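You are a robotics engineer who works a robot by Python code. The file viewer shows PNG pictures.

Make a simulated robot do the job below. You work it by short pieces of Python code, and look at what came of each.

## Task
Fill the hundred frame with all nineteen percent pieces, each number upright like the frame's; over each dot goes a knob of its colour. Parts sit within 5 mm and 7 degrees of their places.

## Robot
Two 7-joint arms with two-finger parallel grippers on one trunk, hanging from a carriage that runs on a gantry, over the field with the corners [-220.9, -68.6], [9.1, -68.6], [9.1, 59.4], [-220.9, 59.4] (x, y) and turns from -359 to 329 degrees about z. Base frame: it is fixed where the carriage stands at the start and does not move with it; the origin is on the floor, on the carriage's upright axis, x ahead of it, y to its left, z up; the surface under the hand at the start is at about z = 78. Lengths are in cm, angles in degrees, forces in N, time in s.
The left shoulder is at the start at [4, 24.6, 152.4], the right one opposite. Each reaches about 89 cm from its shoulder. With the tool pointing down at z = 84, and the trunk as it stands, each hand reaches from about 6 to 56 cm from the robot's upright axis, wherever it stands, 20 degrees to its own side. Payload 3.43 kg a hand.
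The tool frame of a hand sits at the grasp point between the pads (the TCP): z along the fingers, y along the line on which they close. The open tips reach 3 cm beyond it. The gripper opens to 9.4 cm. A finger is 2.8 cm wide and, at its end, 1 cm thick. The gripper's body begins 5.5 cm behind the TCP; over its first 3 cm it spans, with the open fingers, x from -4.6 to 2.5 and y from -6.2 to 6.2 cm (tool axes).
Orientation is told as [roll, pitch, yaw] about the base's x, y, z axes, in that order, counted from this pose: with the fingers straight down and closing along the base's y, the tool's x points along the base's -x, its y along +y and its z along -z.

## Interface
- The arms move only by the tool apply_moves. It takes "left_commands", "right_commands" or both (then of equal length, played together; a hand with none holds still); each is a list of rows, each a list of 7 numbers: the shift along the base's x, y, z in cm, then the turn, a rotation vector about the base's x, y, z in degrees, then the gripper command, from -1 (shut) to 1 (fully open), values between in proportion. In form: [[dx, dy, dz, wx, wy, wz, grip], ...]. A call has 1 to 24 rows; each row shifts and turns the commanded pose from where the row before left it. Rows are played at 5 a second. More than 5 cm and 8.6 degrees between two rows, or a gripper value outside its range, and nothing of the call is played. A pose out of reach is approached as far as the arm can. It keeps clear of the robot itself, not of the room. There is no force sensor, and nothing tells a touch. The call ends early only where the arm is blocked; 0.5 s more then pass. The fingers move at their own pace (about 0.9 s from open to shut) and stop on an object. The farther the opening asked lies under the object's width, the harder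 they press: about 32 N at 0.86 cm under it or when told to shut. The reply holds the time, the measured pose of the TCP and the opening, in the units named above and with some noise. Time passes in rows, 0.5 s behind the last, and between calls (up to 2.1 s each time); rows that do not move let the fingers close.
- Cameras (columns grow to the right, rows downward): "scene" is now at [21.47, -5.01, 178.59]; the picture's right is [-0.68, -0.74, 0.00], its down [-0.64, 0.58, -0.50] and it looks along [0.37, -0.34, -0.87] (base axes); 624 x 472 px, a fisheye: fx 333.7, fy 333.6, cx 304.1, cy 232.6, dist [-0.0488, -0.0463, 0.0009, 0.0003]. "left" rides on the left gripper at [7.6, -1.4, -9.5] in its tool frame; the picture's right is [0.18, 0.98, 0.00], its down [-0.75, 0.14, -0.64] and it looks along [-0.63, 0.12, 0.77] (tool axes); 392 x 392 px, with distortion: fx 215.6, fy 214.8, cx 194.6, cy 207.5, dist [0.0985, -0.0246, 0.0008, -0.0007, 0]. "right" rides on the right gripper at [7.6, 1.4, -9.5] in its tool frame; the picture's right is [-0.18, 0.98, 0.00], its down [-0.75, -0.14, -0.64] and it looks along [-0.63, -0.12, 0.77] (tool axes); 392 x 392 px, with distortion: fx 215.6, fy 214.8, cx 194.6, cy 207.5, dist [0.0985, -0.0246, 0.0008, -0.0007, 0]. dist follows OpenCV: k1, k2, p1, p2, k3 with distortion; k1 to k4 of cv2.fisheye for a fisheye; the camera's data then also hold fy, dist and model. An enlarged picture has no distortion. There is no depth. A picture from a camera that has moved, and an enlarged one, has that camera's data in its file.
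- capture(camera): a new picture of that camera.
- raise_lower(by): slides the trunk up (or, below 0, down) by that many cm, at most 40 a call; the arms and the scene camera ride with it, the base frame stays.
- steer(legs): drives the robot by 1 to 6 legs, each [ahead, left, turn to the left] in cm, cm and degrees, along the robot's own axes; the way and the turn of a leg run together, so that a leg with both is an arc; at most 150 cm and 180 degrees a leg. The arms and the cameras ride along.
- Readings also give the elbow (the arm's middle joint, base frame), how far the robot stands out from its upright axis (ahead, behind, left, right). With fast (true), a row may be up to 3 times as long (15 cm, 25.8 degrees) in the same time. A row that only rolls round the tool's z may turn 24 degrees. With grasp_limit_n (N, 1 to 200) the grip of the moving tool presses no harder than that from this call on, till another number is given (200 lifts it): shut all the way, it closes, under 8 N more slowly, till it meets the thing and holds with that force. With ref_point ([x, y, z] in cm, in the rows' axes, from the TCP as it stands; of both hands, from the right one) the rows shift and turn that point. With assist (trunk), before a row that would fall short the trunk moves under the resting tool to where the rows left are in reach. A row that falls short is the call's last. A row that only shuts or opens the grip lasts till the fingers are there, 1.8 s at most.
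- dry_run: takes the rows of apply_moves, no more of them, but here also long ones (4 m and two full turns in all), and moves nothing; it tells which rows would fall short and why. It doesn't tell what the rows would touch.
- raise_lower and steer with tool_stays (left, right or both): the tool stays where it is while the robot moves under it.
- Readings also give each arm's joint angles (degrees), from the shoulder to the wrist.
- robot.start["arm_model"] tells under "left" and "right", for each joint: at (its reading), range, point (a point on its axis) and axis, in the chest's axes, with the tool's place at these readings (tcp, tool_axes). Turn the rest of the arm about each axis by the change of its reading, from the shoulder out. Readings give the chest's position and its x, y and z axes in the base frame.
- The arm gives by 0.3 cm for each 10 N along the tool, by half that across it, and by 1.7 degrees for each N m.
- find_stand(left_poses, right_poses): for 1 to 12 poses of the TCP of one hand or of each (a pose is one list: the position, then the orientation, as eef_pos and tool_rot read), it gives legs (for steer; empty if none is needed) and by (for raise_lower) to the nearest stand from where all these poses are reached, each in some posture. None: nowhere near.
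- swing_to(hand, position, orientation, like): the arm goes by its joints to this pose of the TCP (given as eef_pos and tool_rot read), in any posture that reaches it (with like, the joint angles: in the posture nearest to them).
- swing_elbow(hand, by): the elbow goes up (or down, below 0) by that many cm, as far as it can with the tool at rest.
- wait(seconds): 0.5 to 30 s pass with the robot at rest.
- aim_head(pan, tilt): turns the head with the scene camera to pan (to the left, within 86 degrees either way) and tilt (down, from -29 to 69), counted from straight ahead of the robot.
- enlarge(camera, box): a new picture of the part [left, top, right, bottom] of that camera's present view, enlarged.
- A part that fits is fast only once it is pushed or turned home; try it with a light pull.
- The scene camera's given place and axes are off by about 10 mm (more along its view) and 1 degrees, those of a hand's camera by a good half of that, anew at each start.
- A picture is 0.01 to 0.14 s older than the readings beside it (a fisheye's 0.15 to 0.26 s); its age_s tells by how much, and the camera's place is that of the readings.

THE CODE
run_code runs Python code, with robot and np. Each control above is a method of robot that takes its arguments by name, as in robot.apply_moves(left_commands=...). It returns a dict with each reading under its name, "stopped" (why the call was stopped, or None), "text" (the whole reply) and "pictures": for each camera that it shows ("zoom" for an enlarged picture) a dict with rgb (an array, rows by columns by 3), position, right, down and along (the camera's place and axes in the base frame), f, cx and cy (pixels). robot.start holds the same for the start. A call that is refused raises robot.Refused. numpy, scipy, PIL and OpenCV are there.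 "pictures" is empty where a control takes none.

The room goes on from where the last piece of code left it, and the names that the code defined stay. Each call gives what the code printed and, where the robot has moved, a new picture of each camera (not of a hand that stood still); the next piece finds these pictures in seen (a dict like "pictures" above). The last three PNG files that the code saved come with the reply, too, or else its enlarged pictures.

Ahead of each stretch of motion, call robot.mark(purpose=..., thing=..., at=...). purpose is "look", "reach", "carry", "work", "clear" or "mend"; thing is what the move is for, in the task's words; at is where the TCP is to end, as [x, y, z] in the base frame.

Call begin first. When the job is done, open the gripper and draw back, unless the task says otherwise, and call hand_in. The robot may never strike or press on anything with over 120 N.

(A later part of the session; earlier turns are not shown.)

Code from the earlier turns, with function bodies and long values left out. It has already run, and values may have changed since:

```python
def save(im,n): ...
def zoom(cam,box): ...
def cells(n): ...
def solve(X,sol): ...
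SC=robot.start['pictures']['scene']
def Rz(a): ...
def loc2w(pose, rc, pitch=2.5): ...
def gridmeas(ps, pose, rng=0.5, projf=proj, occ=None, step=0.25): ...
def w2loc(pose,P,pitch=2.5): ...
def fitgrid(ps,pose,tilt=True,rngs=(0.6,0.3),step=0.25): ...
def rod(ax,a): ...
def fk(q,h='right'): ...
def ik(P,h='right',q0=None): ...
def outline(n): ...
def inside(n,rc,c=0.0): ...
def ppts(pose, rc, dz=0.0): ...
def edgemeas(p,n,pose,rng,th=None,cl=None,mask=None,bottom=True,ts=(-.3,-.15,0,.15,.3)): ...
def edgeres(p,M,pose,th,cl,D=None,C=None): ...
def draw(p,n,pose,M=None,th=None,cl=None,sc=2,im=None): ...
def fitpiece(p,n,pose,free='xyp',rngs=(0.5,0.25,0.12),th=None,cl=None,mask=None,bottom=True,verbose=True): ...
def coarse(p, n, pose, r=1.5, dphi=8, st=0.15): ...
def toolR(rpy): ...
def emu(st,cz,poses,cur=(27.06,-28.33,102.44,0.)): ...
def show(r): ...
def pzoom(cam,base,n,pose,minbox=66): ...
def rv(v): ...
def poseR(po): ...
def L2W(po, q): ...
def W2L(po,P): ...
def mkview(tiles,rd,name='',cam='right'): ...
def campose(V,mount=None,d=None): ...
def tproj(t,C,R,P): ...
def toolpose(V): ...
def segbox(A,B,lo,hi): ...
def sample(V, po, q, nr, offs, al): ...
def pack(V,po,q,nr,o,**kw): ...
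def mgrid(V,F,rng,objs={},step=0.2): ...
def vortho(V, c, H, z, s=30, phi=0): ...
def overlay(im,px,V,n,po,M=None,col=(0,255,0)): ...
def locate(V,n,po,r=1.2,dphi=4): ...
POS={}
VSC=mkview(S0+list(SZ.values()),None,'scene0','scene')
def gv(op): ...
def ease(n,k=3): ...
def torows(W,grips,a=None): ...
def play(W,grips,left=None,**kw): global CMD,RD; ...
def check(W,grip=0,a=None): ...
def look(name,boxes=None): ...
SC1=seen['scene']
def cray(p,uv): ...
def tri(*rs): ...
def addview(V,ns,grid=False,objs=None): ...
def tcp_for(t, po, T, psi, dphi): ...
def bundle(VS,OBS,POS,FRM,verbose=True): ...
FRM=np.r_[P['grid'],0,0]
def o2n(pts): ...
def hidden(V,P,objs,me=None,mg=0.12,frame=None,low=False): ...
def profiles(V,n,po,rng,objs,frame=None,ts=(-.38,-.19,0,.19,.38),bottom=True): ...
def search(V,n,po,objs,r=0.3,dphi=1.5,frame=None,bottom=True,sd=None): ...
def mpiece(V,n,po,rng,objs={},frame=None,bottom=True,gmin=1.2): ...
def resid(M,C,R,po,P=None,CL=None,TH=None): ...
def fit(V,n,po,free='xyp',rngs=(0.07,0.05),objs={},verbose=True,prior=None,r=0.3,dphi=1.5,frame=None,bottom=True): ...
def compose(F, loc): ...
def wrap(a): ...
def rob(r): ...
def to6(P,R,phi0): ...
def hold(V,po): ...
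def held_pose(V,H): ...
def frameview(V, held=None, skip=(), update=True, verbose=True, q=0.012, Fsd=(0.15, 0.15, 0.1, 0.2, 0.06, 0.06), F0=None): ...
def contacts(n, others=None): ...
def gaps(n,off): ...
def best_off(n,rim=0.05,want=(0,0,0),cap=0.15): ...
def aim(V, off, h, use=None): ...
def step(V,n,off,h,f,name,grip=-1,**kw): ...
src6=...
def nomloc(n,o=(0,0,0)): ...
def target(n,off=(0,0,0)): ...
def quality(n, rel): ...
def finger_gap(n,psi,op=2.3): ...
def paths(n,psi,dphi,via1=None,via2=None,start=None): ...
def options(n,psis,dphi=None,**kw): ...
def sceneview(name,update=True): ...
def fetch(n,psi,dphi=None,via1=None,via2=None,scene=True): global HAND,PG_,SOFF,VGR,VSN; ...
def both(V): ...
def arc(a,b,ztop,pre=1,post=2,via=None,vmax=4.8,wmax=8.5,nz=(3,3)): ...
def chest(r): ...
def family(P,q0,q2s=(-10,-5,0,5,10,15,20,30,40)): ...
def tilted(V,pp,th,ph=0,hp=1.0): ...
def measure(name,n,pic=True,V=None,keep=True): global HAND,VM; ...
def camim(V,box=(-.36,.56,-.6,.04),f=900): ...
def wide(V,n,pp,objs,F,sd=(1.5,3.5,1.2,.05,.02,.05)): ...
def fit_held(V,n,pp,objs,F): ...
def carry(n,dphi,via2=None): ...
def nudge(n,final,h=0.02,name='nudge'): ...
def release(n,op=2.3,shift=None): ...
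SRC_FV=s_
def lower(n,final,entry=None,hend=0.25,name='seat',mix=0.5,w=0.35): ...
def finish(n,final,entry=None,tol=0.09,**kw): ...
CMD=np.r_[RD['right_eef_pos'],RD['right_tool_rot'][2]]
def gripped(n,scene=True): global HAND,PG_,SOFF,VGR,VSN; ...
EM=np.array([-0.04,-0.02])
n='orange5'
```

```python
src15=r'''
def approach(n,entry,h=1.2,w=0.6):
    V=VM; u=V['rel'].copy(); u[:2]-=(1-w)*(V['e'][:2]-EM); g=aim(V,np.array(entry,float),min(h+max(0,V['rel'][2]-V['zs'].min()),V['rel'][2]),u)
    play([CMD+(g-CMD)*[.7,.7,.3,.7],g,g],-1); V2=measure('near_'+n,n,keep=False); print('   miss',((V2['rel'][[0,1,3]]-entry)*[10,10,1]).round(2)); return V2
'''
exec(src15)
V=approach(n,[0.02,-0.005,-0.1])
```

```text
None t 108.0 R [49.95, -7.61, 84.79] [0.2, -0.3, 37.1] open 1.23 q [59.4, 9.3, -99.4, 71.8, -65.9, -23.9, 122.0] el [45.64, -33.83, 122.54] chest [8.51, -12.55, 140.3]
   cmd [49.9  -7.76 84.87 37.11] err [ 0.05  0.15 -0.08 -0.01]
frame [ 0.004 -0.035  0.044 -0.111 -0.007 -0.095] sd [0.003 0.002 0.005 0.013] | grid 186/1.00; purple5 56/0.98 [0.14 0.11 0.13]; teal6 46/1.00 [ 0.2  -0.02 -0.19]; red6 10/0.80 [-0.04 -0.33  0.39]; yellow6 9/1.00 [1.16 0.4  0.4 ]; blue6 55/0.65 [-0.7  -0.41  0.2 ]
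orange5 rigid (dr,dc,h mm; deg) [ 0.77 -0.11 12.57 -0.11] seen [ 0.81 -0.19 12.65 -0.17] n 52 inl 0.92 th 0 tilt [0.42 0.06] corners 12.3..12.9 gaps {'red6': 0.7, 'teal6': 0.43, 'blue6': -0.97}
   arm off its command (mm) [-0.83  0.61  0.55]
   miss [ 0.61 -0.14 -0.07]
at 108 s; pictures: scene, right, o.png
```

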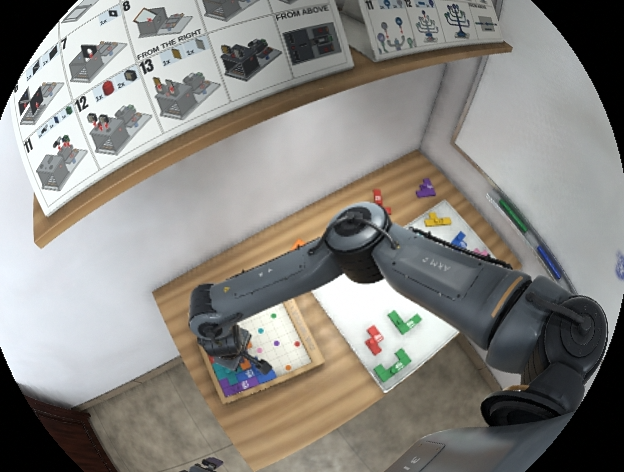

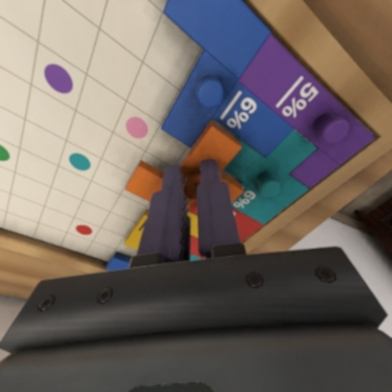

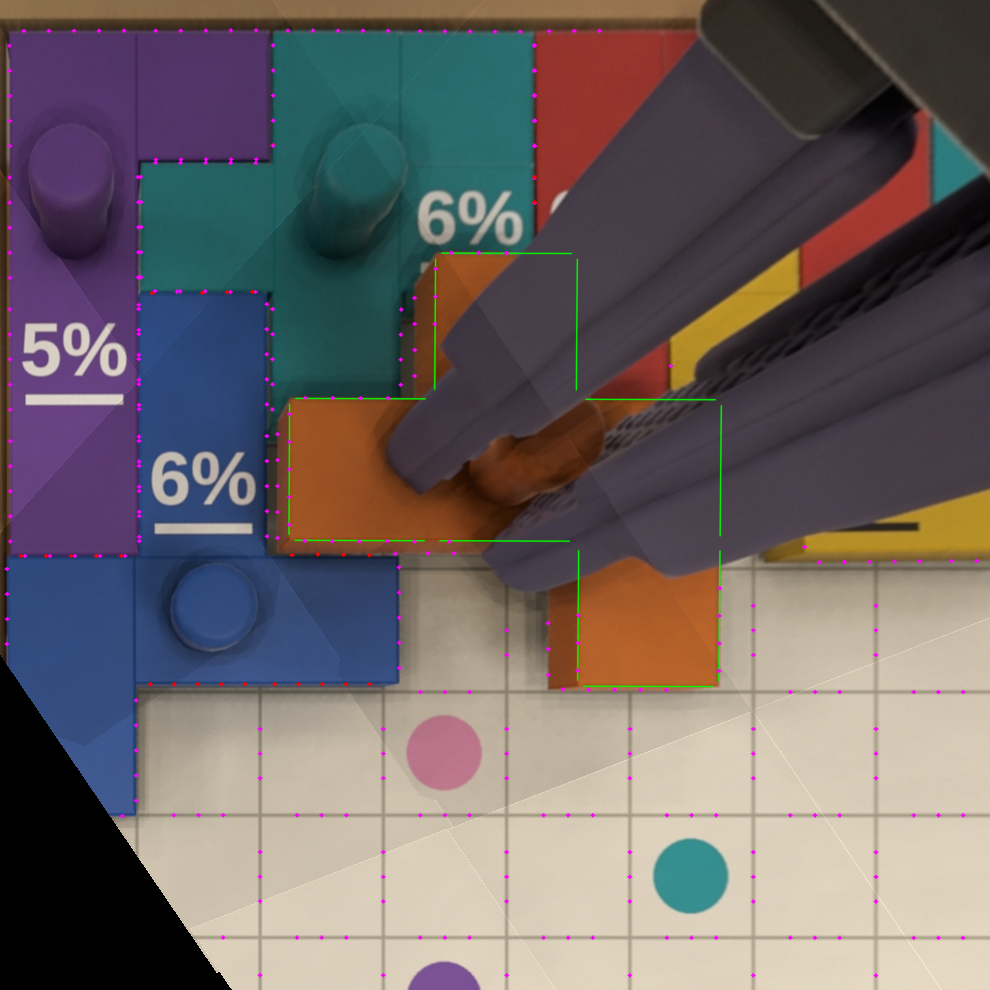

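```python
finish(n,[-0.02,-0.01,-0.1],[-0.01,-0.005,-0.15],w=0.8)
options('green6',[15,40,65])
```

```text
None t 109.7 R [49.96, -7.61, 83.68] [0.2, -0.3, 37.1] open 1.23 q [58.5, 8.4, -99.9, 69.5, -64.4, -23.8, 120.5] el [44.96, -33.23, 121.97] chest [8.52, -12.55, 140.3]
   cmd [49.94 -7.65 83.85 37.18] err [ 0.02  0.04 -0.17 -0.08]
frame [ 0.017 -0.015 -0.03  -0.026  0.028 -0.056] sd [0.003 0.002 0.005 0.015] | grid 167/1.00; purple5 60/0.92 [-0.04  0.12  0.09]; teal6 31/1.00 [ 0.25 -0.13 -0.15]; red6 3/0.00 [-0.08 -0.26  0.38]; yellow6 5/0.20 [1.11 0.4  0.42]; blue6 57/0.63 [-0.66 -0.43  0.17]
orange5 rigid (dr,dc,h mm; deg) [-1.02 -0.71  1.14 -0.09] seen [-1.1  -0.75  1.11 -0.04] n 38 inl 0.97 th 0 tilt [0.42 0.07] corners 0.8..1.4 gaps {'red6': -0.66, 'teal6': -0.81, 'blue6': 0.19}
   arm off its command (mm) [-1.53 -0.26 -0.73]
   miss [-0.9  -0.65 -1.39  0.06]
None t 110.1 R [49.82, -7.59, 83.51] [0.2, -0.3, 37.1] open 1.23 q [58.4, 8.3, -100.0, 69.3, -64.2, -23.8, 120.4] el [45.07, -33.37, 121.99] chest [8.51, -12.55, 140.3]
   cmd [49.94 -7.65 83.74 37.18] err [-0.12  0.06 -0.23 -0.08]
None t 110.9 R [49.83, -7.56, 83.51] [0.0, 0.4, 37.2] open 2.35 q [58.4, 7.9, -100.0, 68.6, -64.8, -23.6, 120.4] el [45.25, -33.13, 122.07] chest [8.51, -12.55, 140.3]
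   cmd [49.94 -7.65 83.74 37.18] err [-0.11  0.09 -0.23  0.02]
green6 pick 15 place 97 rows 14 16 q 0.12 n 45 fingers 2.6 | 7 ok
green6 pick 40 place 122 rows 14 16 q 0.13 n 43 fingers 1.7 | 7 ok
green6 pick 65 place 147 rows 14 16 q 0.20 n 34 fingers 1.5 | 7 ok
at 111 s; pictures: scene, right, o.png
```

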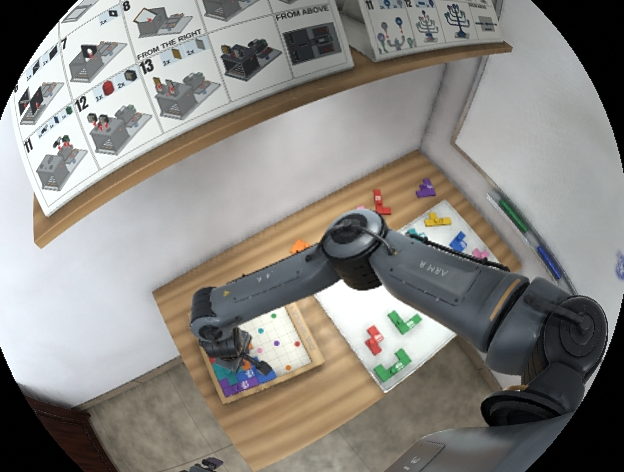

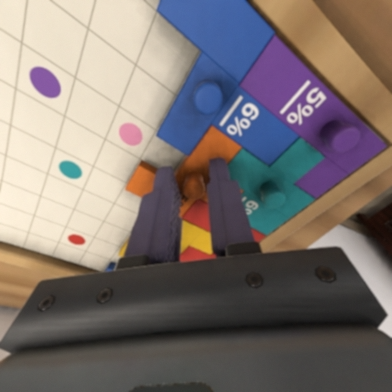

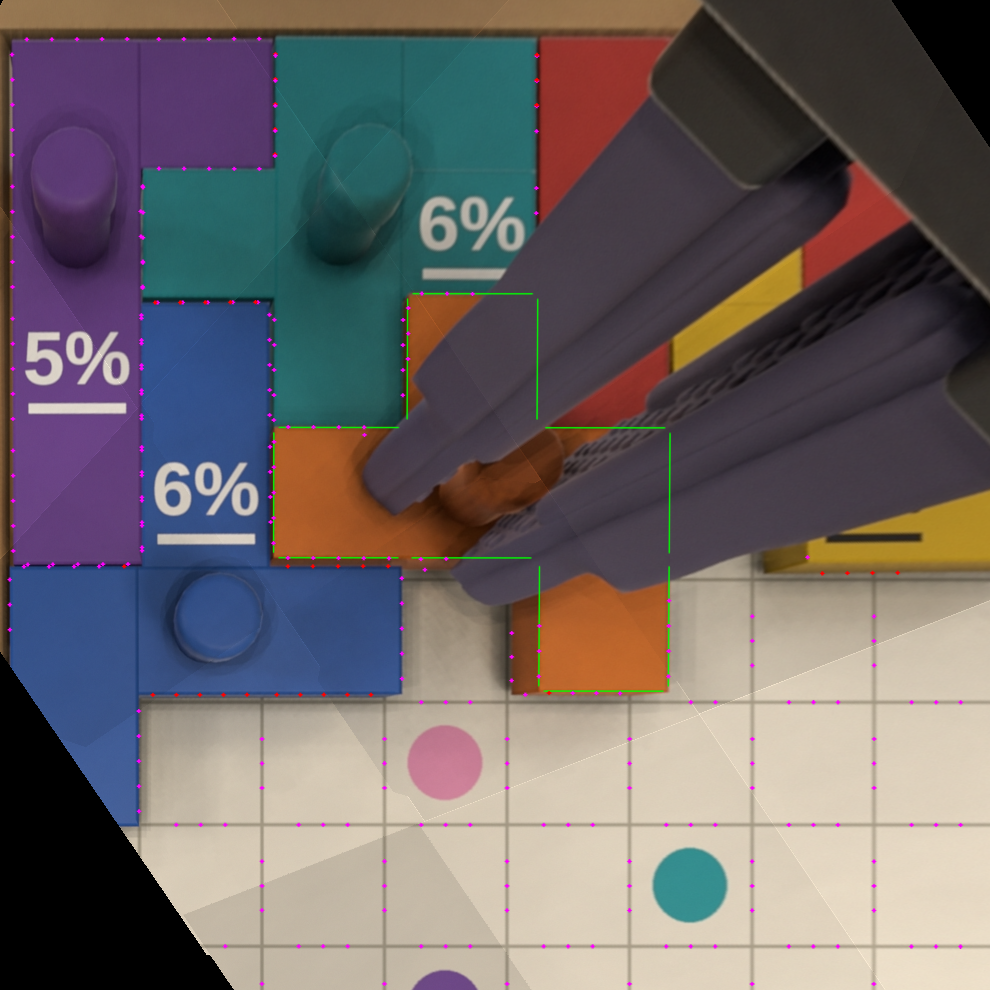

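```python
s_=SRC_FV.replace("""        if rp:
            for n in ns:
                M=mpiece(V,n,objs[n],rp,allo,F,bottom=False)""","""        if rp:
            for n in ns:
                if it==1 and V['cam']=='scene':
                    p_=search(V,n,objs[n],allo,0.14,0.8,F); O[n]=np.r_[(W2L(F,p_[:3])-nomloc(n)[:3])[:2],p_[3]-F[3]]; objs[n]=p_
                M=mpiece(V,n,objs[n],rp,allo,F,bottom=True)""")
assert s_!=SRC_FV; exec(s_); SRC_FV=s_
s_=src6[src6.index('def sceneview'):src6.index('def fetch')].replace("q=0.02)","q=0.06)"); exec(s_); SRC_SV=s_
EM=np.array([-0.08,-0.02])
n='green6'; fetch(n,25)
```

```text
None t 114.7 R [25.4, -37.66, 82.45] [0.1, -0.1, 25.2] open 1.22 q [40.5, 62.9, -117.0, 120.6, -24.4, -48.9, 105.6] el [31.58, -63.04, 125.89] chest [8.6, -12.55, 140.42]
   cmd [ 25.36 -37.64  82.48  25.  ] err [ 0.04 -0.02 -0.03  0.2 ]
green6   n= 58 [ 25.342 -37.587  79.29   -0.012   0.      0.   ] med 0.0027 inl 0.97 sd [0.005 0.003 0.007 0.045]
in hand [-0.037  0.029  3.376] moved [-0.01  0.05  0.08 -0.02] inl 0.97 n 58
frame [-0.054  0.051  0.032  0.002  0.054  0.021] sd [0.005 0.001 0.023 0.01 ] | grid 284/0.95; purple5 60/0.75 [-0.07  0.35  0.22]; teal6 60/0.72 [-0.47  0.07 -0.27]; red6 68/0.65 [-0.53  0.07 -0.11]; teal5 60/0.85 [-0.74  0.11  0.2 ]; blue4 47/0.91 [-1.51  0.44 -0.23]; yellow6 65/0.69 [-0.93  0.38  0.69]; blue6 70/0.77 [-0.63 -0.08  0.2 ]; orange5 63/0.71 [-0.73 -0.82 -0.17]
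None t 118.5 R [56.84, -10.83, 84.95] [0.0, 0.2, 107.4] open 1.22 q [67.4, 8.6, -110.1, 63.5, -59.4, -10.2, 48.1] el [47.28, -33.44, 126.06] chest [8.58, -12.53, 140.37]
   cmd [ 56.87 -10.91  85.11 107.63] err [-0.03  0.08 -0.16 -0.23]
frame [ 0.073 -0.072 -0.029  0.041 -0.105  0.029] sd [0.002 0.002 0.004 0.015] | grid 159/1.00; purple5 10/1.00 [-0.09  0.32  0.14]; teal6 11/0.73 [-0.38  0.04 -0.32]; teal5 32/0.97 [-0.68  0.12  0.13]; blue4 29/0.83 [-1.43  0.42 -0.17]; yellow6 5/0.80 [-0.92  0.43  0.66]; blue6 65/0.74 [-0.37 -0.07  0.25]; orange5 42/0.86 [-0.51 -0.74 -0.19]
green6 rigid (dr,dc,h mm; deg) [-0.49 -0.16 13.09 -0.21] seen [-0.49 -0.23 13.03 -0.19] n 61 inl 0.80 th 0 tilt [-0.05 -0.13] corners 12.9..13.2 gaps {'yellow6': -0.44, 'orange5': 1.17, 'blue4': 1.08}
   arm off its command (mm) [-0.51 -0.83 -1.41]
best offset [0.   0.59 0.14] {'yellow6': 0.31, 'orange5': 1.79, 'blue4': 0.34}
at 118 s; pictures: scene, right, o.png
```

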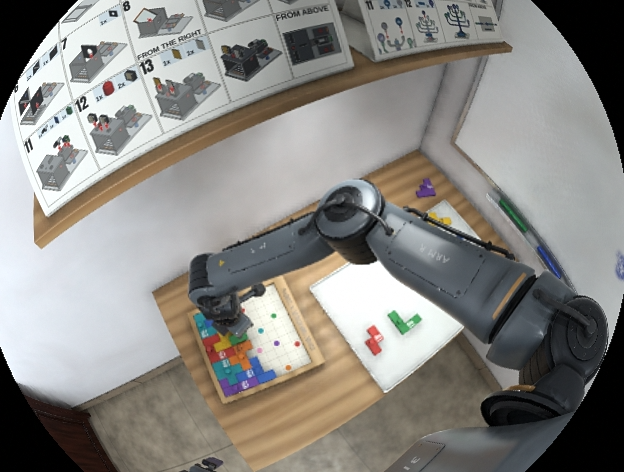

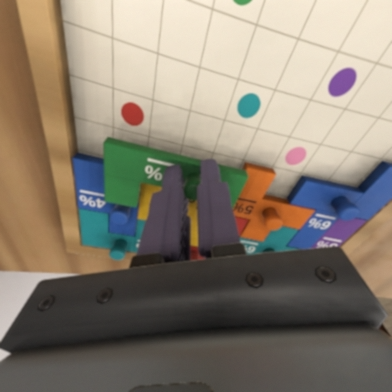

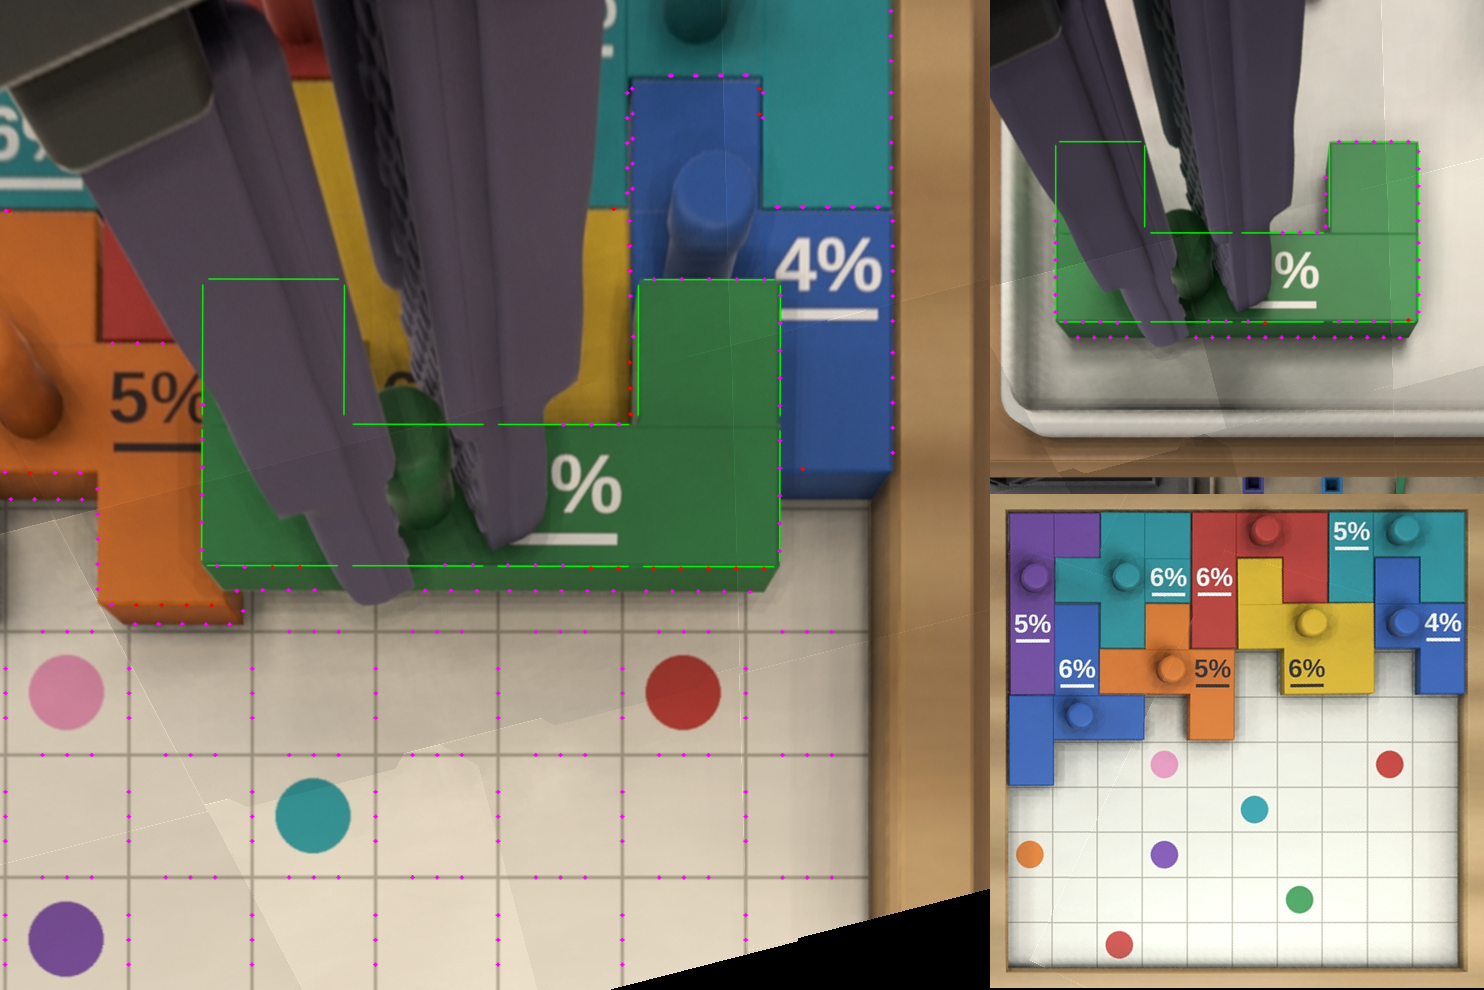

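```python
finish(n,[-0.05,0.04,0.1],[0.07,0.05,0.15],w=0.5)
options('red4',[45,60])
```

```text
None t 120.0 R [56.75, -10.9, 83.72] [0.0, 0.2, 107.9] open 1.22 q [66.3, 7.6, -110.7, 60.9, -58.3, -9.7, 46.4] el [47.17, -32.74, 125.83] chest [8.58, -12.53, 140.37]
   cmd [ 56.9  -10.93  84.06 107.91] err [-0.15  0.03 -0.34 -0.01]
frame [-0.063 -0.011  0.001 -0.039 -0.039  0.028] sd [0.002 0.002 0.004 0.016] | grid 141/1.00; purple5 4/1.00 [-0.12  0.31  0.11]; teal5 28/0.96 [-0.68  0.14  0.12]; blue4 31/0.81 [-1.38  0.41 -0.09]; yellow6 11/0.91 [-0.9   0.47  0.59]; blue6 50/0.86 [-0.28 -0.05  0.27]; orange5 40/0.85 [-0.45 -0.72 -0.18]
green6 rigid (dr,dc,h mm; deg) [-0.99  0.66  2.2   0.31] seen [-0.96  0.56  2.21  0.27] n 61 inl 0.97 th 0 tilt [-0.03 -0.09] corners 2.1..2.3 gaps {'yellow6': 0.25, 'orange5': 1.68, 'blue4': 0.4}
   arm off its command (mm) [-1.16 -0.3  -1.77]
   miss [-0.46  0.16 -0.29  0.17]
None t 120.8 R [56.85, -10.75, 83.62] [0.0, 0.2, 107.9] open 1.22 q [66.1, 7.4, -110.8, 60.5, -58.1, -9.6, 46.2] el [46.82, -32.52, 125.32] chest [8.58, -12.53, 140.37]
   cmd [ 56.9  -10.93  83.83 107.91] err [-0.05  0.18 -0.21 -0.01]
None t 121.5 R [56.89, -10.7, 83.6] [0.0, 0.2, 107.9] open 2.35 q [66.1, 7.3, -110.8, 60.2, -58.1, -9.5, 46.2] el [46.97, -32.33, 125.48] chest [8.58, -12.53, 140.37]
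   cmd [ 56.9  -10.93  83.83 107.91] err [-0.01  0.23 -0.23 -0.01]
red4 pick 45 place 127 rows 13 16 q 0.16 n 33 fingers 3.0 | 7 ok
red4 pick 60 place 142 rows 13 16 q 0.14 n 37 fingers 3.3 | 7 ok
at 122 s; pictures: scene, right, o.png
```

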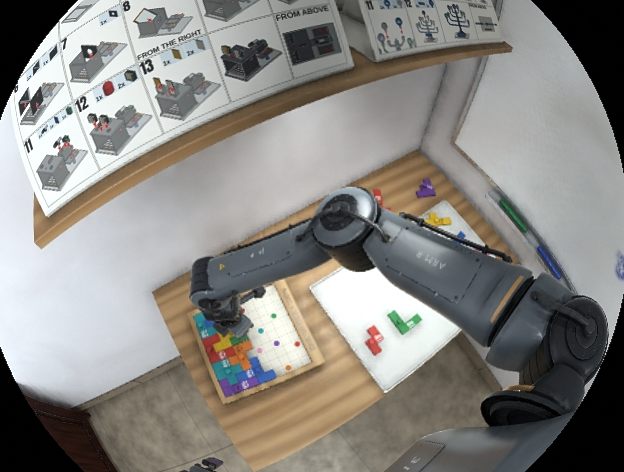

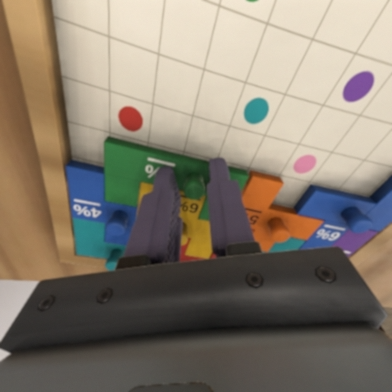

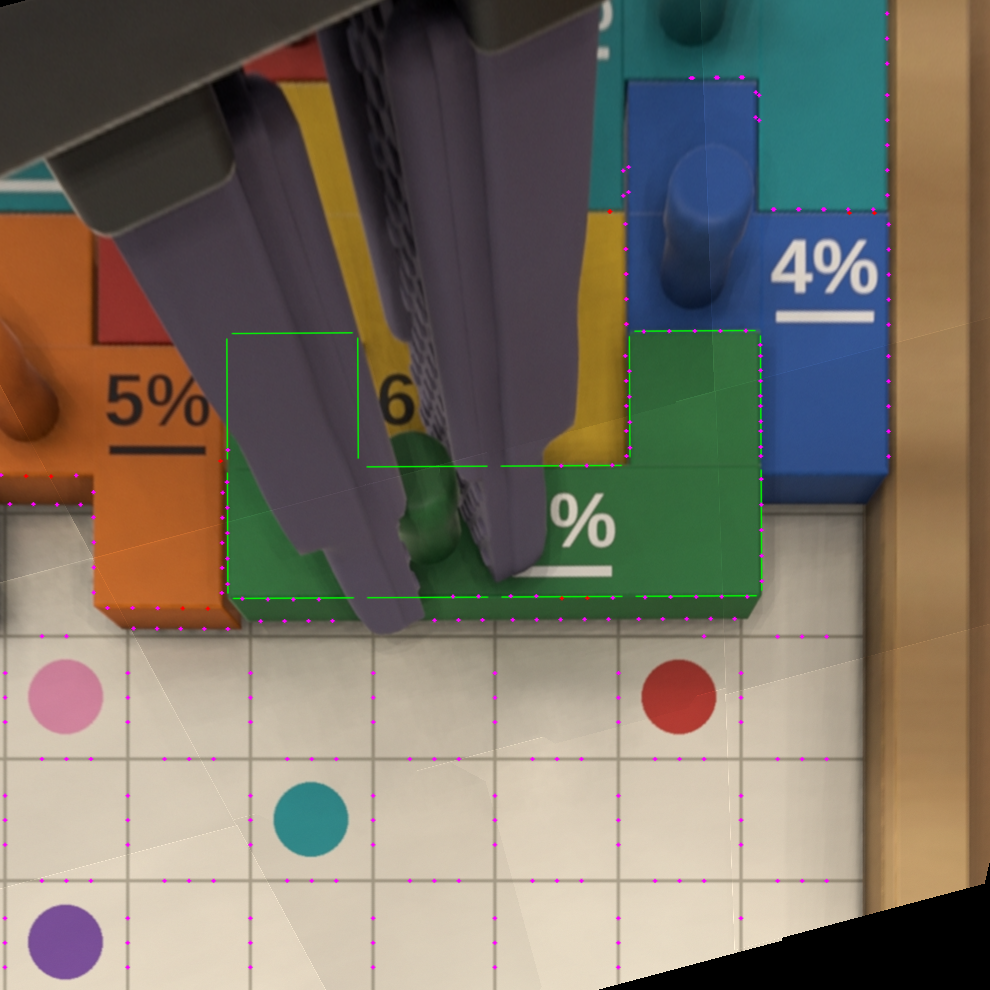

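```python
EM=np.array([-0.11,-0.03])
n='red4'; fetch(n,55)
```

```text
None t 125.3 R [35.29, -37.45, 82.53] [0.0, 0.0, 55.0] open 1.21 q [50.9, 59.4, -113.2, 112.8, -39.0, -37.5, 84.0] el [35.31, -61.2, 126.84] chest [8.61, -12.57, 140.46]
   cmd [ 35.17 -37.63  82.48  55.  ] err [0.12 0.18 0.05 0.  ]
red4     n= 51 [ 35.116 -37.718  79.213  -0.03    0.      0.   ] med 0.0032 inl 0.98 sd [0.005 0.004 0.01  0.062]
in hand [0.21  0.035 3.38 ] moved [-0.05 -0.09  0.   -0.08] inl 0.98 n 51
frame [-0.065 -0.004  0.04  -0.002  0.02   0.019] sd [0.006 0.002 0.026 0.01 ] | grid 254/0.94; purple5 60/0.77 [-0.1   0.38  0.19]; teal6 60/0.72 [-0.52  0.06 -0.3 ]; red6 69/0.71 [-0.5   0.05 -0.21]; teal5 60/0.92 [-0.78  0.13  0.14]; blue4 47/0.79 [-1.58  0.22  0.42]; yellow6 60/1.00 [-1.09  0.48  0.38]; blue6 70/0.76 [-0.63 -0.09  0.21]; orange5 64/0.84 [-0.7  -0.8  -0.24]; green6 70/0.93 [-1.65  1.06  0.31]
None t 129.0 R [61.26, -13.54, 85.0] [0.2, 0.0, 137.6] open 1.21 q [70.0, 8.4, -114.8, 56.4, -56.6, -2.2, 13.6] el [48.06, -33.27, 127.12] chest [8.52, -12.44, 140.19]
   cmd [ 61.15 -13.73  85.11 137.42] err [ 0.11  0.19 -0.11  0.18]
frame [-0.018 -0.077  0.067  0.042 -0.016  0.002] sd [0.004 0.002 0.005 0.013] | grid 190/1.00; teal5 30/1.00 [-0.71  0.19  0.1 ]; blue4 28/0.71 [-1.37  0.3   0.4 ]; orange5 7/0.57 [-0.61 -0.8  -0.3 ]; green6 11/0.73 [-1.57  1.09  0.29]
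red4 rigid (dr,dc,h mm; deg) [-1.75  1.01 13.36  0.03] seen [-1.78  0.98 13.39  0.12] n 51 inl 0.90 th 0 tilt [-0.11  0.08] corners 13.3..13.5 gaps {'rim': -0.71, 'blue4': 0.24, 'green6': 0.39}
   arm off its command (mm) [-1.84  0.48 -1.14]
best offset [ 0.    0.59 -0.1 ] {'rim': -0.36, 'blue4': 2.06, 'green6': 0.05}
at 129 s; pictures: scene, right, o.png
```

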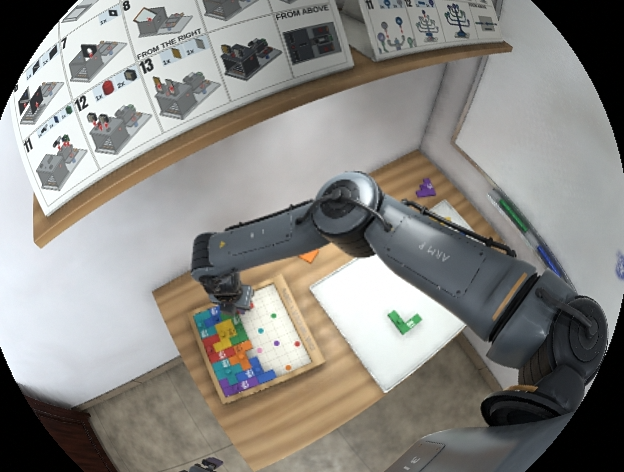

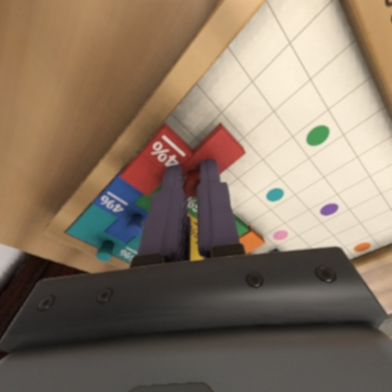

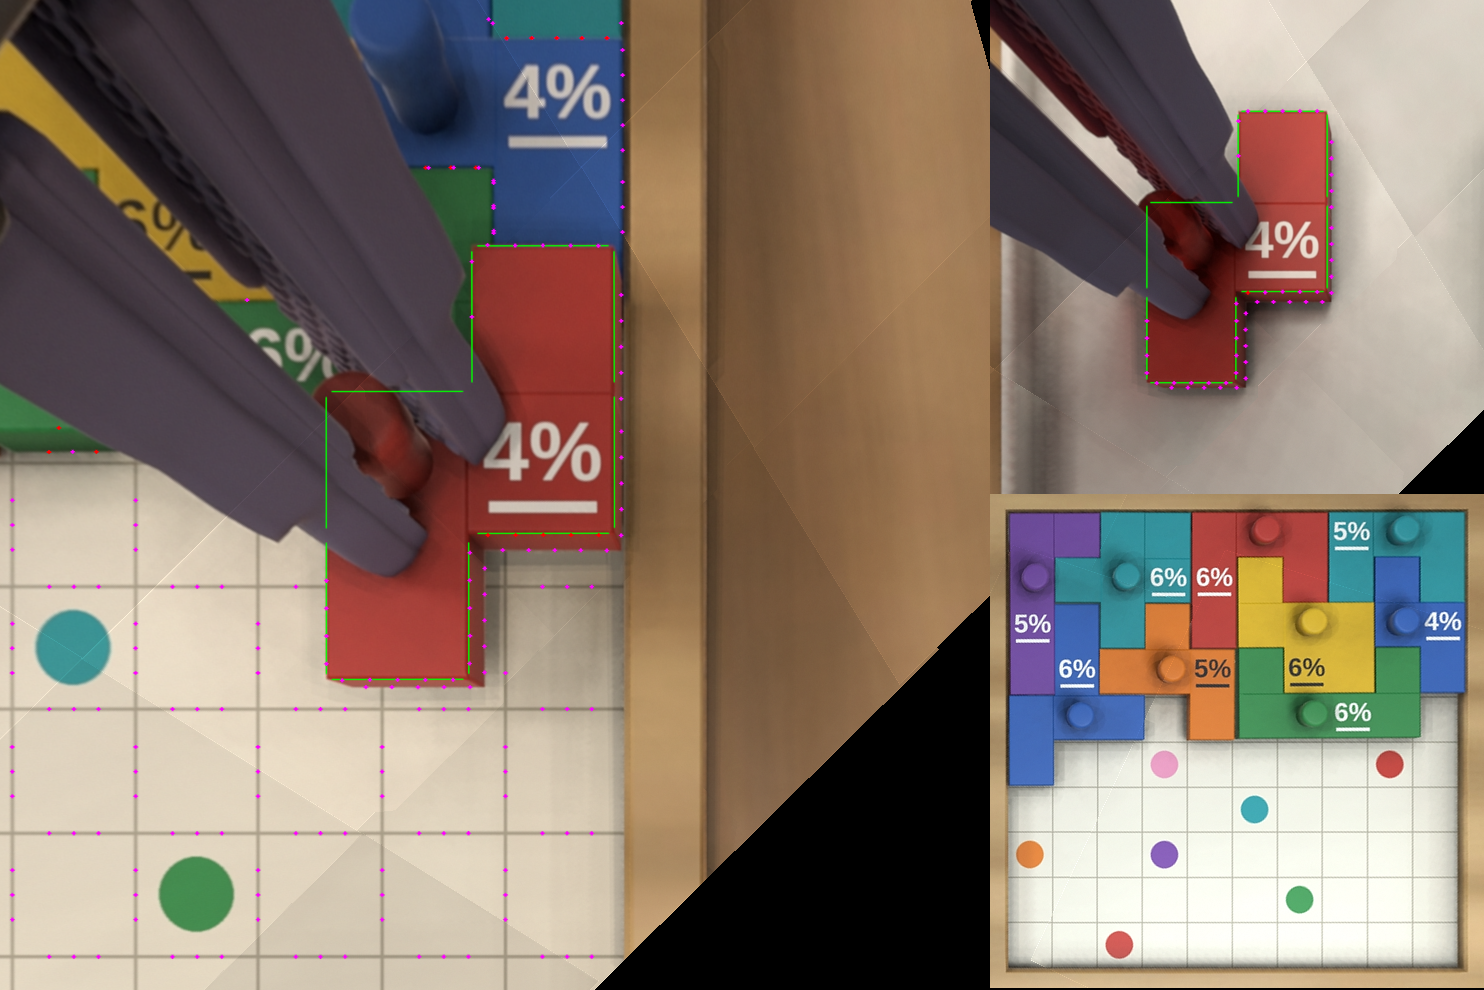

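```python
finish(n,[-0.12,0.03,0.0],[-0.02,0.07,0.0],w=0.5)
options('pink5',[0,-20,-70])
```

```text
None t 130.6 R [60.92, -13.62, 83.81] [0.2, 0.0, 137.5] open 1.21 q [69.5, 7.3, -116.5, 54.8, -55.1, -1.1, 13.9] el [47.74, -32.56, 127.13] chest [8.51, -12.44, 140.18]
   cmd [ 61.12 -13.75  84.02 137.3 ] err [-0.2   0.13 -0.21  0.2 ]
frame [ 0.103 -0.106 -0.041 -0.024 -0.007 -0.031] sd [0.004 0.002 0.004 0.016] | grid 163/1.00; teal5 30/1.00 [-0.69  0.21  0.1 ]; blue4 31/1.00 [-1.23  0.33  0.34]; orange5 5/0.80 [-0.58 -0.8  -0.32]; green6 7/1.00 [-1.54  1.08  0.23]
red4 rigid (dr,dc,h mm; deg) [-1.53 -0.39  3.29 -0.01] seen [-1.55 -0.38  3.32  0.02] n 51 inl 0.96 th 0 tilt [-0.12  0.09] corners 3.2..3.4 gaps {'rim': 0.66, 'blue4': 0.48, 'green6': -0.95}
   arm off its command (mm) [-1.83 -0.63 -0.33]
   miss [-0.35 -0.68  0.82  0.02]
None t 131.1 R [61.04, -13.6, 83.58] [0.2, 0.0, 137.5] open 1.21 q [69.1, 7.0, -116.7, 54.0, -54.8, -1.0, 13.6] el [47.63, -32.53, 126.97] chest [8.51, -12.44, 140.18]
   cmd [ 61.12 -13.75  83.69 137.3 ] err [-0.08  0.15 -0.11  0.2 ]
None t 132.0 R [61.02, -13.59, 83.57] [0.2, 0.1, 137.5] open 2.31 q [69.1, 7.0, -116.7, 54.1, -54.8, -1.1, 13.6] el [47.63, -32.53, 126.97] chest [8.51, -12.44, 140.18]
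   cmd [ 61.12 -13.75  83.69 137.3 ] err [-0.1   0.16 -0.12  0.2 ]
pink5 pick 0 place 83 rows 22 21 q 0.15 n 31 fingers 2.1 | 8 ok
pink5 pick -20 place 63 rows 24 21 q 0.16 n 31 fingers 2.4 | 8 ok
pink5 pick -70 place 13 rows 29 21 q 0.16 n 34 fingers 1.6 | 10 ok
at 132 s; pictures: scene, right, o.png
```

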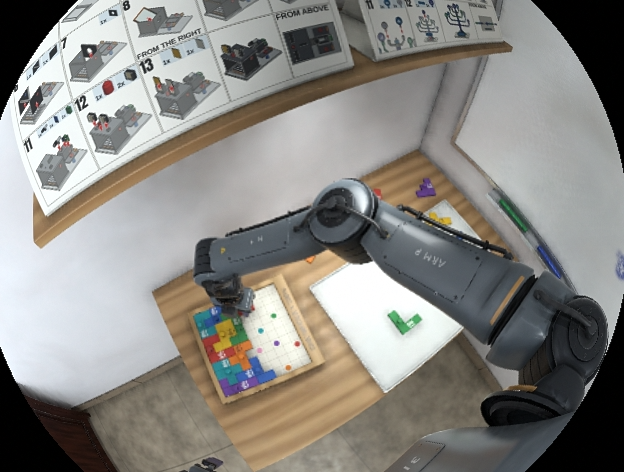

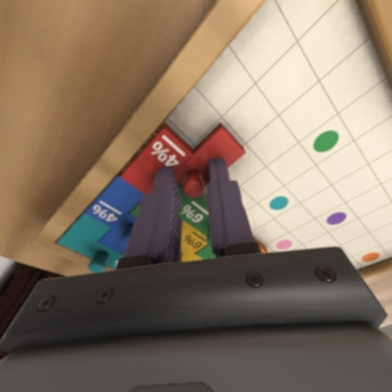

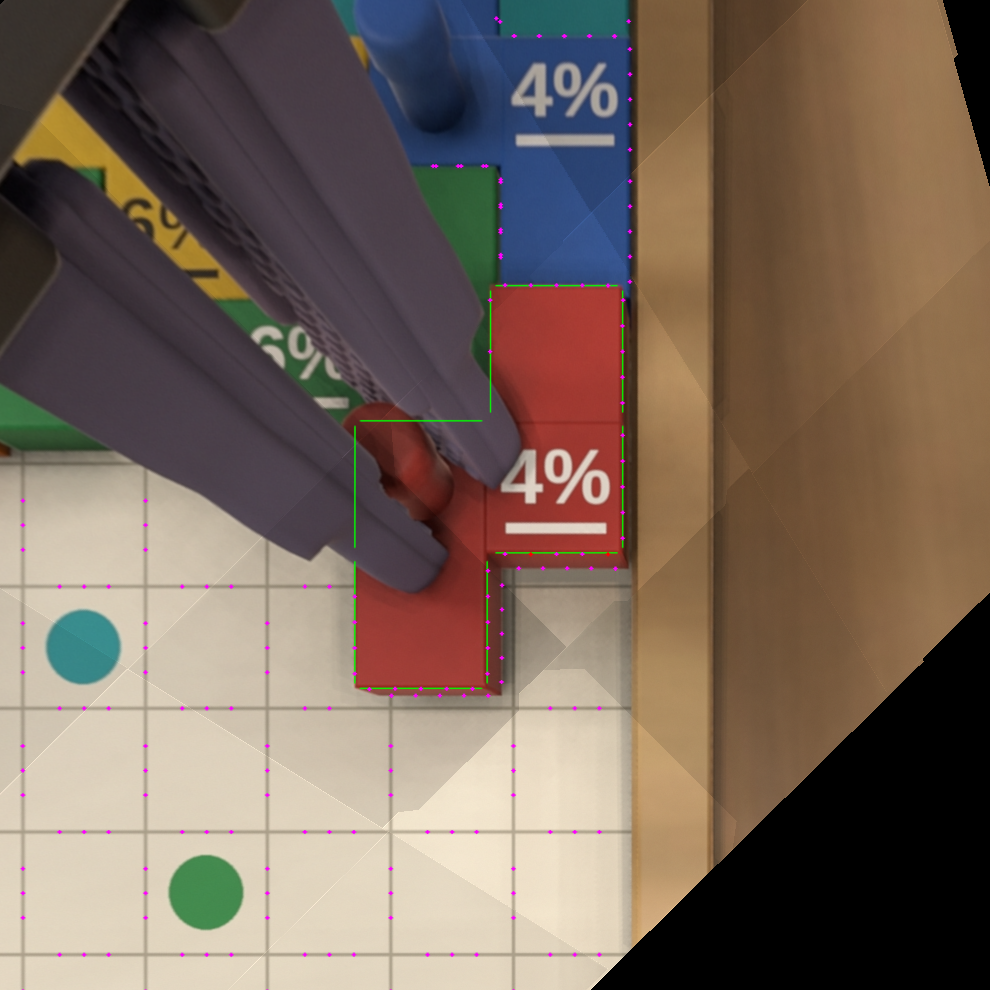

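```python
EM=np.array([-0.13,-0.04])
n='pink5'; fetch(n,0)
```

```text
None t 137.6 R [33.86, -83.78, 82.5] [0.0, 0.0, -0.1] open 1.21 q [38.1, 80.6, -118.4, 59.3, -10.8, 22.8, 99.9] el [25.63, -68.03, 133.09] chest [8.58, -12.58, 140.5]
   cmd [ 33.96 -83.5   82.48   0.  ] err [-0.1  -0.28  0.02 -0.1 ]
pink5    n= 47 [ 33.964 -83.757  79.148   0.116   0.      0.   ] med 0.0033 inl 1.00 sd [0.006 0.004 0.011 0.05 ]
in hand [-0.102  0.034  3.354] moved [ 0.   -0.26 -0.07  0.23] inl 1.00 n 47
frame [-0.035 -0.012  0.028 -0.007 -0.032  0.028] sd [0.006 0.002 0.027 0.011] | grid 231/0.94; purple5 60/0.78 [-0.14  0.35  0.2 ]; teal6 60/0.73 [-0.57  0.07 -0.29]; red6 68/0.74 [-0.55  0.13 -0.21]; teal5 60/0.93 [-0.83  0.19  0.14]; blue4 47/0.72 [-1.35  0.25  0.36]; yellow6 60/1.00 [-1.19  0.36  0.12]; blue6 70/0.76 [-0.64 -0.09  0.21]; orange5 64/0.81 [-0.73 -0.8  -0.23]; green6 70/0.93 [-1.96 -0.19  0.11]; red4 60/1.00 [-2.07 -0.92  0.11]
None t 142.4 R [49.34, -12.31, 84.87] [-0.1, -0.1, 82.4] open 1.21 q [63.1, 16.1, -106.3, 81.1, -62.2, -22.0, 80.2] el [46.44, -37.85, 124.38] chest [8.61, -12.6, 140.49]
   cmd [ 49.3  -12.42  85.09  82.61] err [ 0.04  0.11 -0.22 -0.21]
frame [-0.027 -0.089 -0.041 -0.064 -0.089  0.148] sd [0.002 0.002 0.004 0.016] | grid 155/1.00; purple5 27/1.00 [-0.17  0.25  0.09]; teal6 5/1.00 [-0.56  0.05 -0.28]; teal5 9/1.00 [-0.77  0.18  0.09]; blue4 35/0.80 [-1.22  0.23  0.25]; yellow6 21/1.00 [-1.13  0.38  0.06]; blue6 45/0.98 [-0.39 -0.19  0.26]; orange5 7/0.71 [-0.69 -0.82 -0.18]; green6 57/0.89 [-1.59 -0.19  0.05]; red4 59/0.97 [-1.95 -1.03 -0.03]
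   moved in the hand (about tool x,y,z; shift) [-0.16 -0.81 -0.14  0.03  0.   -0.01] score 0.472 vs 0.466
pink5 rigid (dr,dc,h mm; deg) [-0.22 -0.11 13.12  0.4 ] seen [-0.29 -0.09 13.12  0.62] n 47 inl 0.94 th 0.8 tilt [1.2  0.13] corners 12.7..13.9 gaps {'orange5': -0.13, 'blue6': 0.35}
   arm off its command (mm) [-0.2   0.23 -1.38]
best offset [ 0.   -0.41  0.27] {'orange5': 0.12, 'blue6': 0.24}
at 142 s; pictures: scene, right, o.png
```

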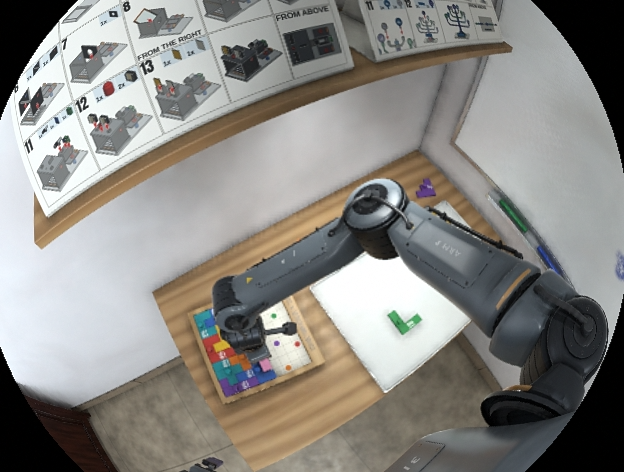

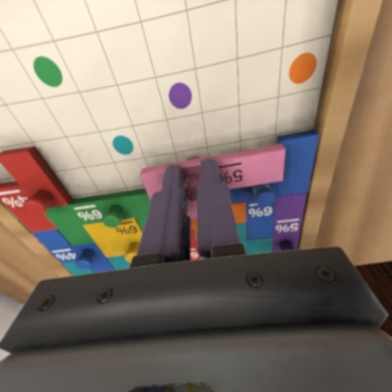

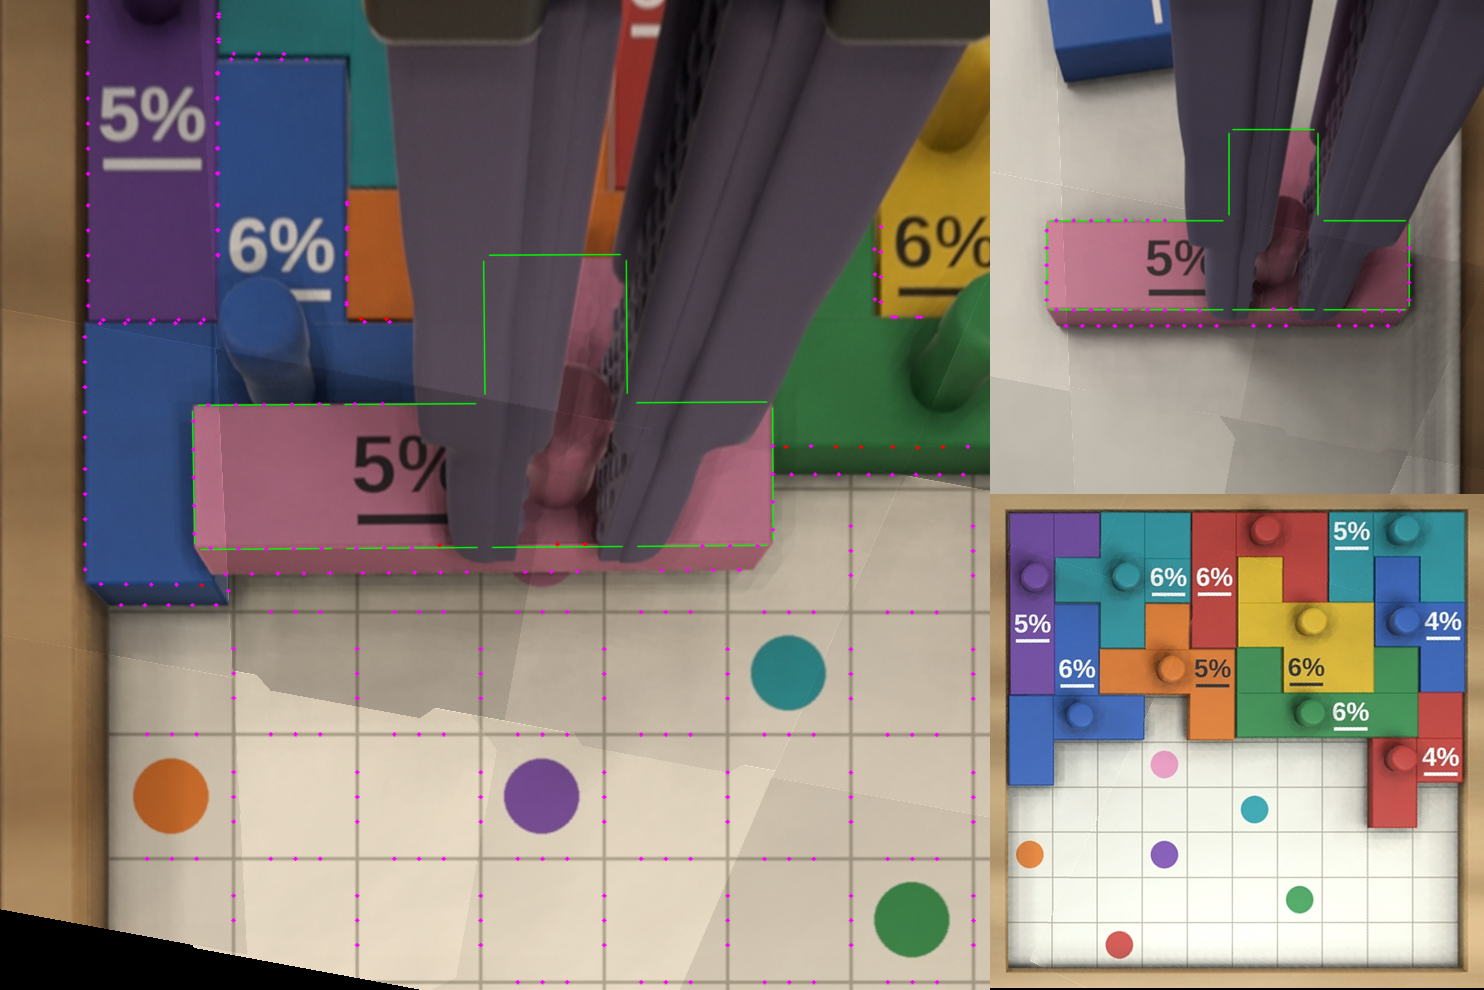

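```python
finish(n,[-0.04,-0.03,0.1],[0.07,-0.035,0.15],w=0.55)
d=VSC['d']; print('shelf',tri(cray(SC,np.array([205,527])/2.2),cray(SC1,[38,247])).round(1),tri(cray(SC,np.array([967,88])/2.2),cray(SC1,[512,49])).round(1))
options('orange6',[130,145])
```

```text
None t 143.8 R [49.18, -12.36, 83.87] [-0.1, 0.0, 82.0] open 1.21 q [62.1, 15.5, -106.5, 79.2, -61.0, -22.0, 79.4] el [46.32, -37.67, 124.17] chest [8.61, -12.59, 140.49]
   cmd [ 49.3  -12.45  84.02  82.09] err [-0.12  0.09 -0.15 -0.09]
frame [ 0.052 -0.114  0.028 -0.025 -0.036  0.092] sd [0.002 0.002 0.005 0.016] | grid 143/1.00; purple5 23/1.00 [-0.15  0.22  0.07]; blue4 28/0.86 [-1.16  0.19  0.24]; yellow6 16/1.00 [-1.07  0.38  0.01]; blue6 38/1.00 [-0.25 -0.22  0.21]; orange5 4/0.75 [-0.67 -0.79 -0.16]; green6 58/0.97 [-1.47 -0.2   0.07]; red4 50/0.96 [-1.92 -1.09 -0.08]
   moved in the hand (about tool x,y,z; shift) [-0.21 -0.78 -0.14  0.02  0.    0.  ] score 0.480 vs 0.475
pink5 rigid (dr,dc,h mm; deg) [-0.67 -0.2   3.03 -0.1 ] seen [-0.79 -0.2   2.97  0.12] n 47 inl 0.96 th 0.8 tilt [1.06 0.11] corners 2.6..3.7 gaps {'orange5': -0.13, 'blue6': 0.25}
   arm off its command (mm) [-1.    0.07 -0.86]
   miss [-0.39  0.1   0.47  0.02]
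None t 144.4 R [49.29, -12.42, 83.62] [-0.1, 0.0, 82.0] open 1.21 q [61.8, 15.5, -106.7, 78.9, -60.6, -22.1, 79.1] el [46.29, -37.38, 123.75] chest [8.61, -12.6, 140.49]
   cmd [ 49.3  -12.45  83.73  82.09] err [-0.01  0.03 -0.11 -0.09]
None t 145.2 R [49.29, -12.41, 83.62] [-0.1, 0.0, 82.0] open 2.3 q [61.8, 15.5, -106.7, 78.9, -60.7, -22.1, 79.1] el [46.29, -37.38, 123.75] chest [8.61, -12.59, 140.49]
   cmd [ 49.3  -12.45  83.73  82.09] err [-0.01  0.04 -0.11 -0.09]
shelf [ 57.5   4.5 141.1] [ 56.9 -86.4 141.9]
orange6 pick 130 place 7 rows 13 21 q 0.16 n 29 fingers 4.3 | 7 ok
orange6 pick 145 place 22 rows 13 21 q 0.16 n 28 fingers 4.4 | 7 ok
at 145 s; pictures: scene, right, o.png
```

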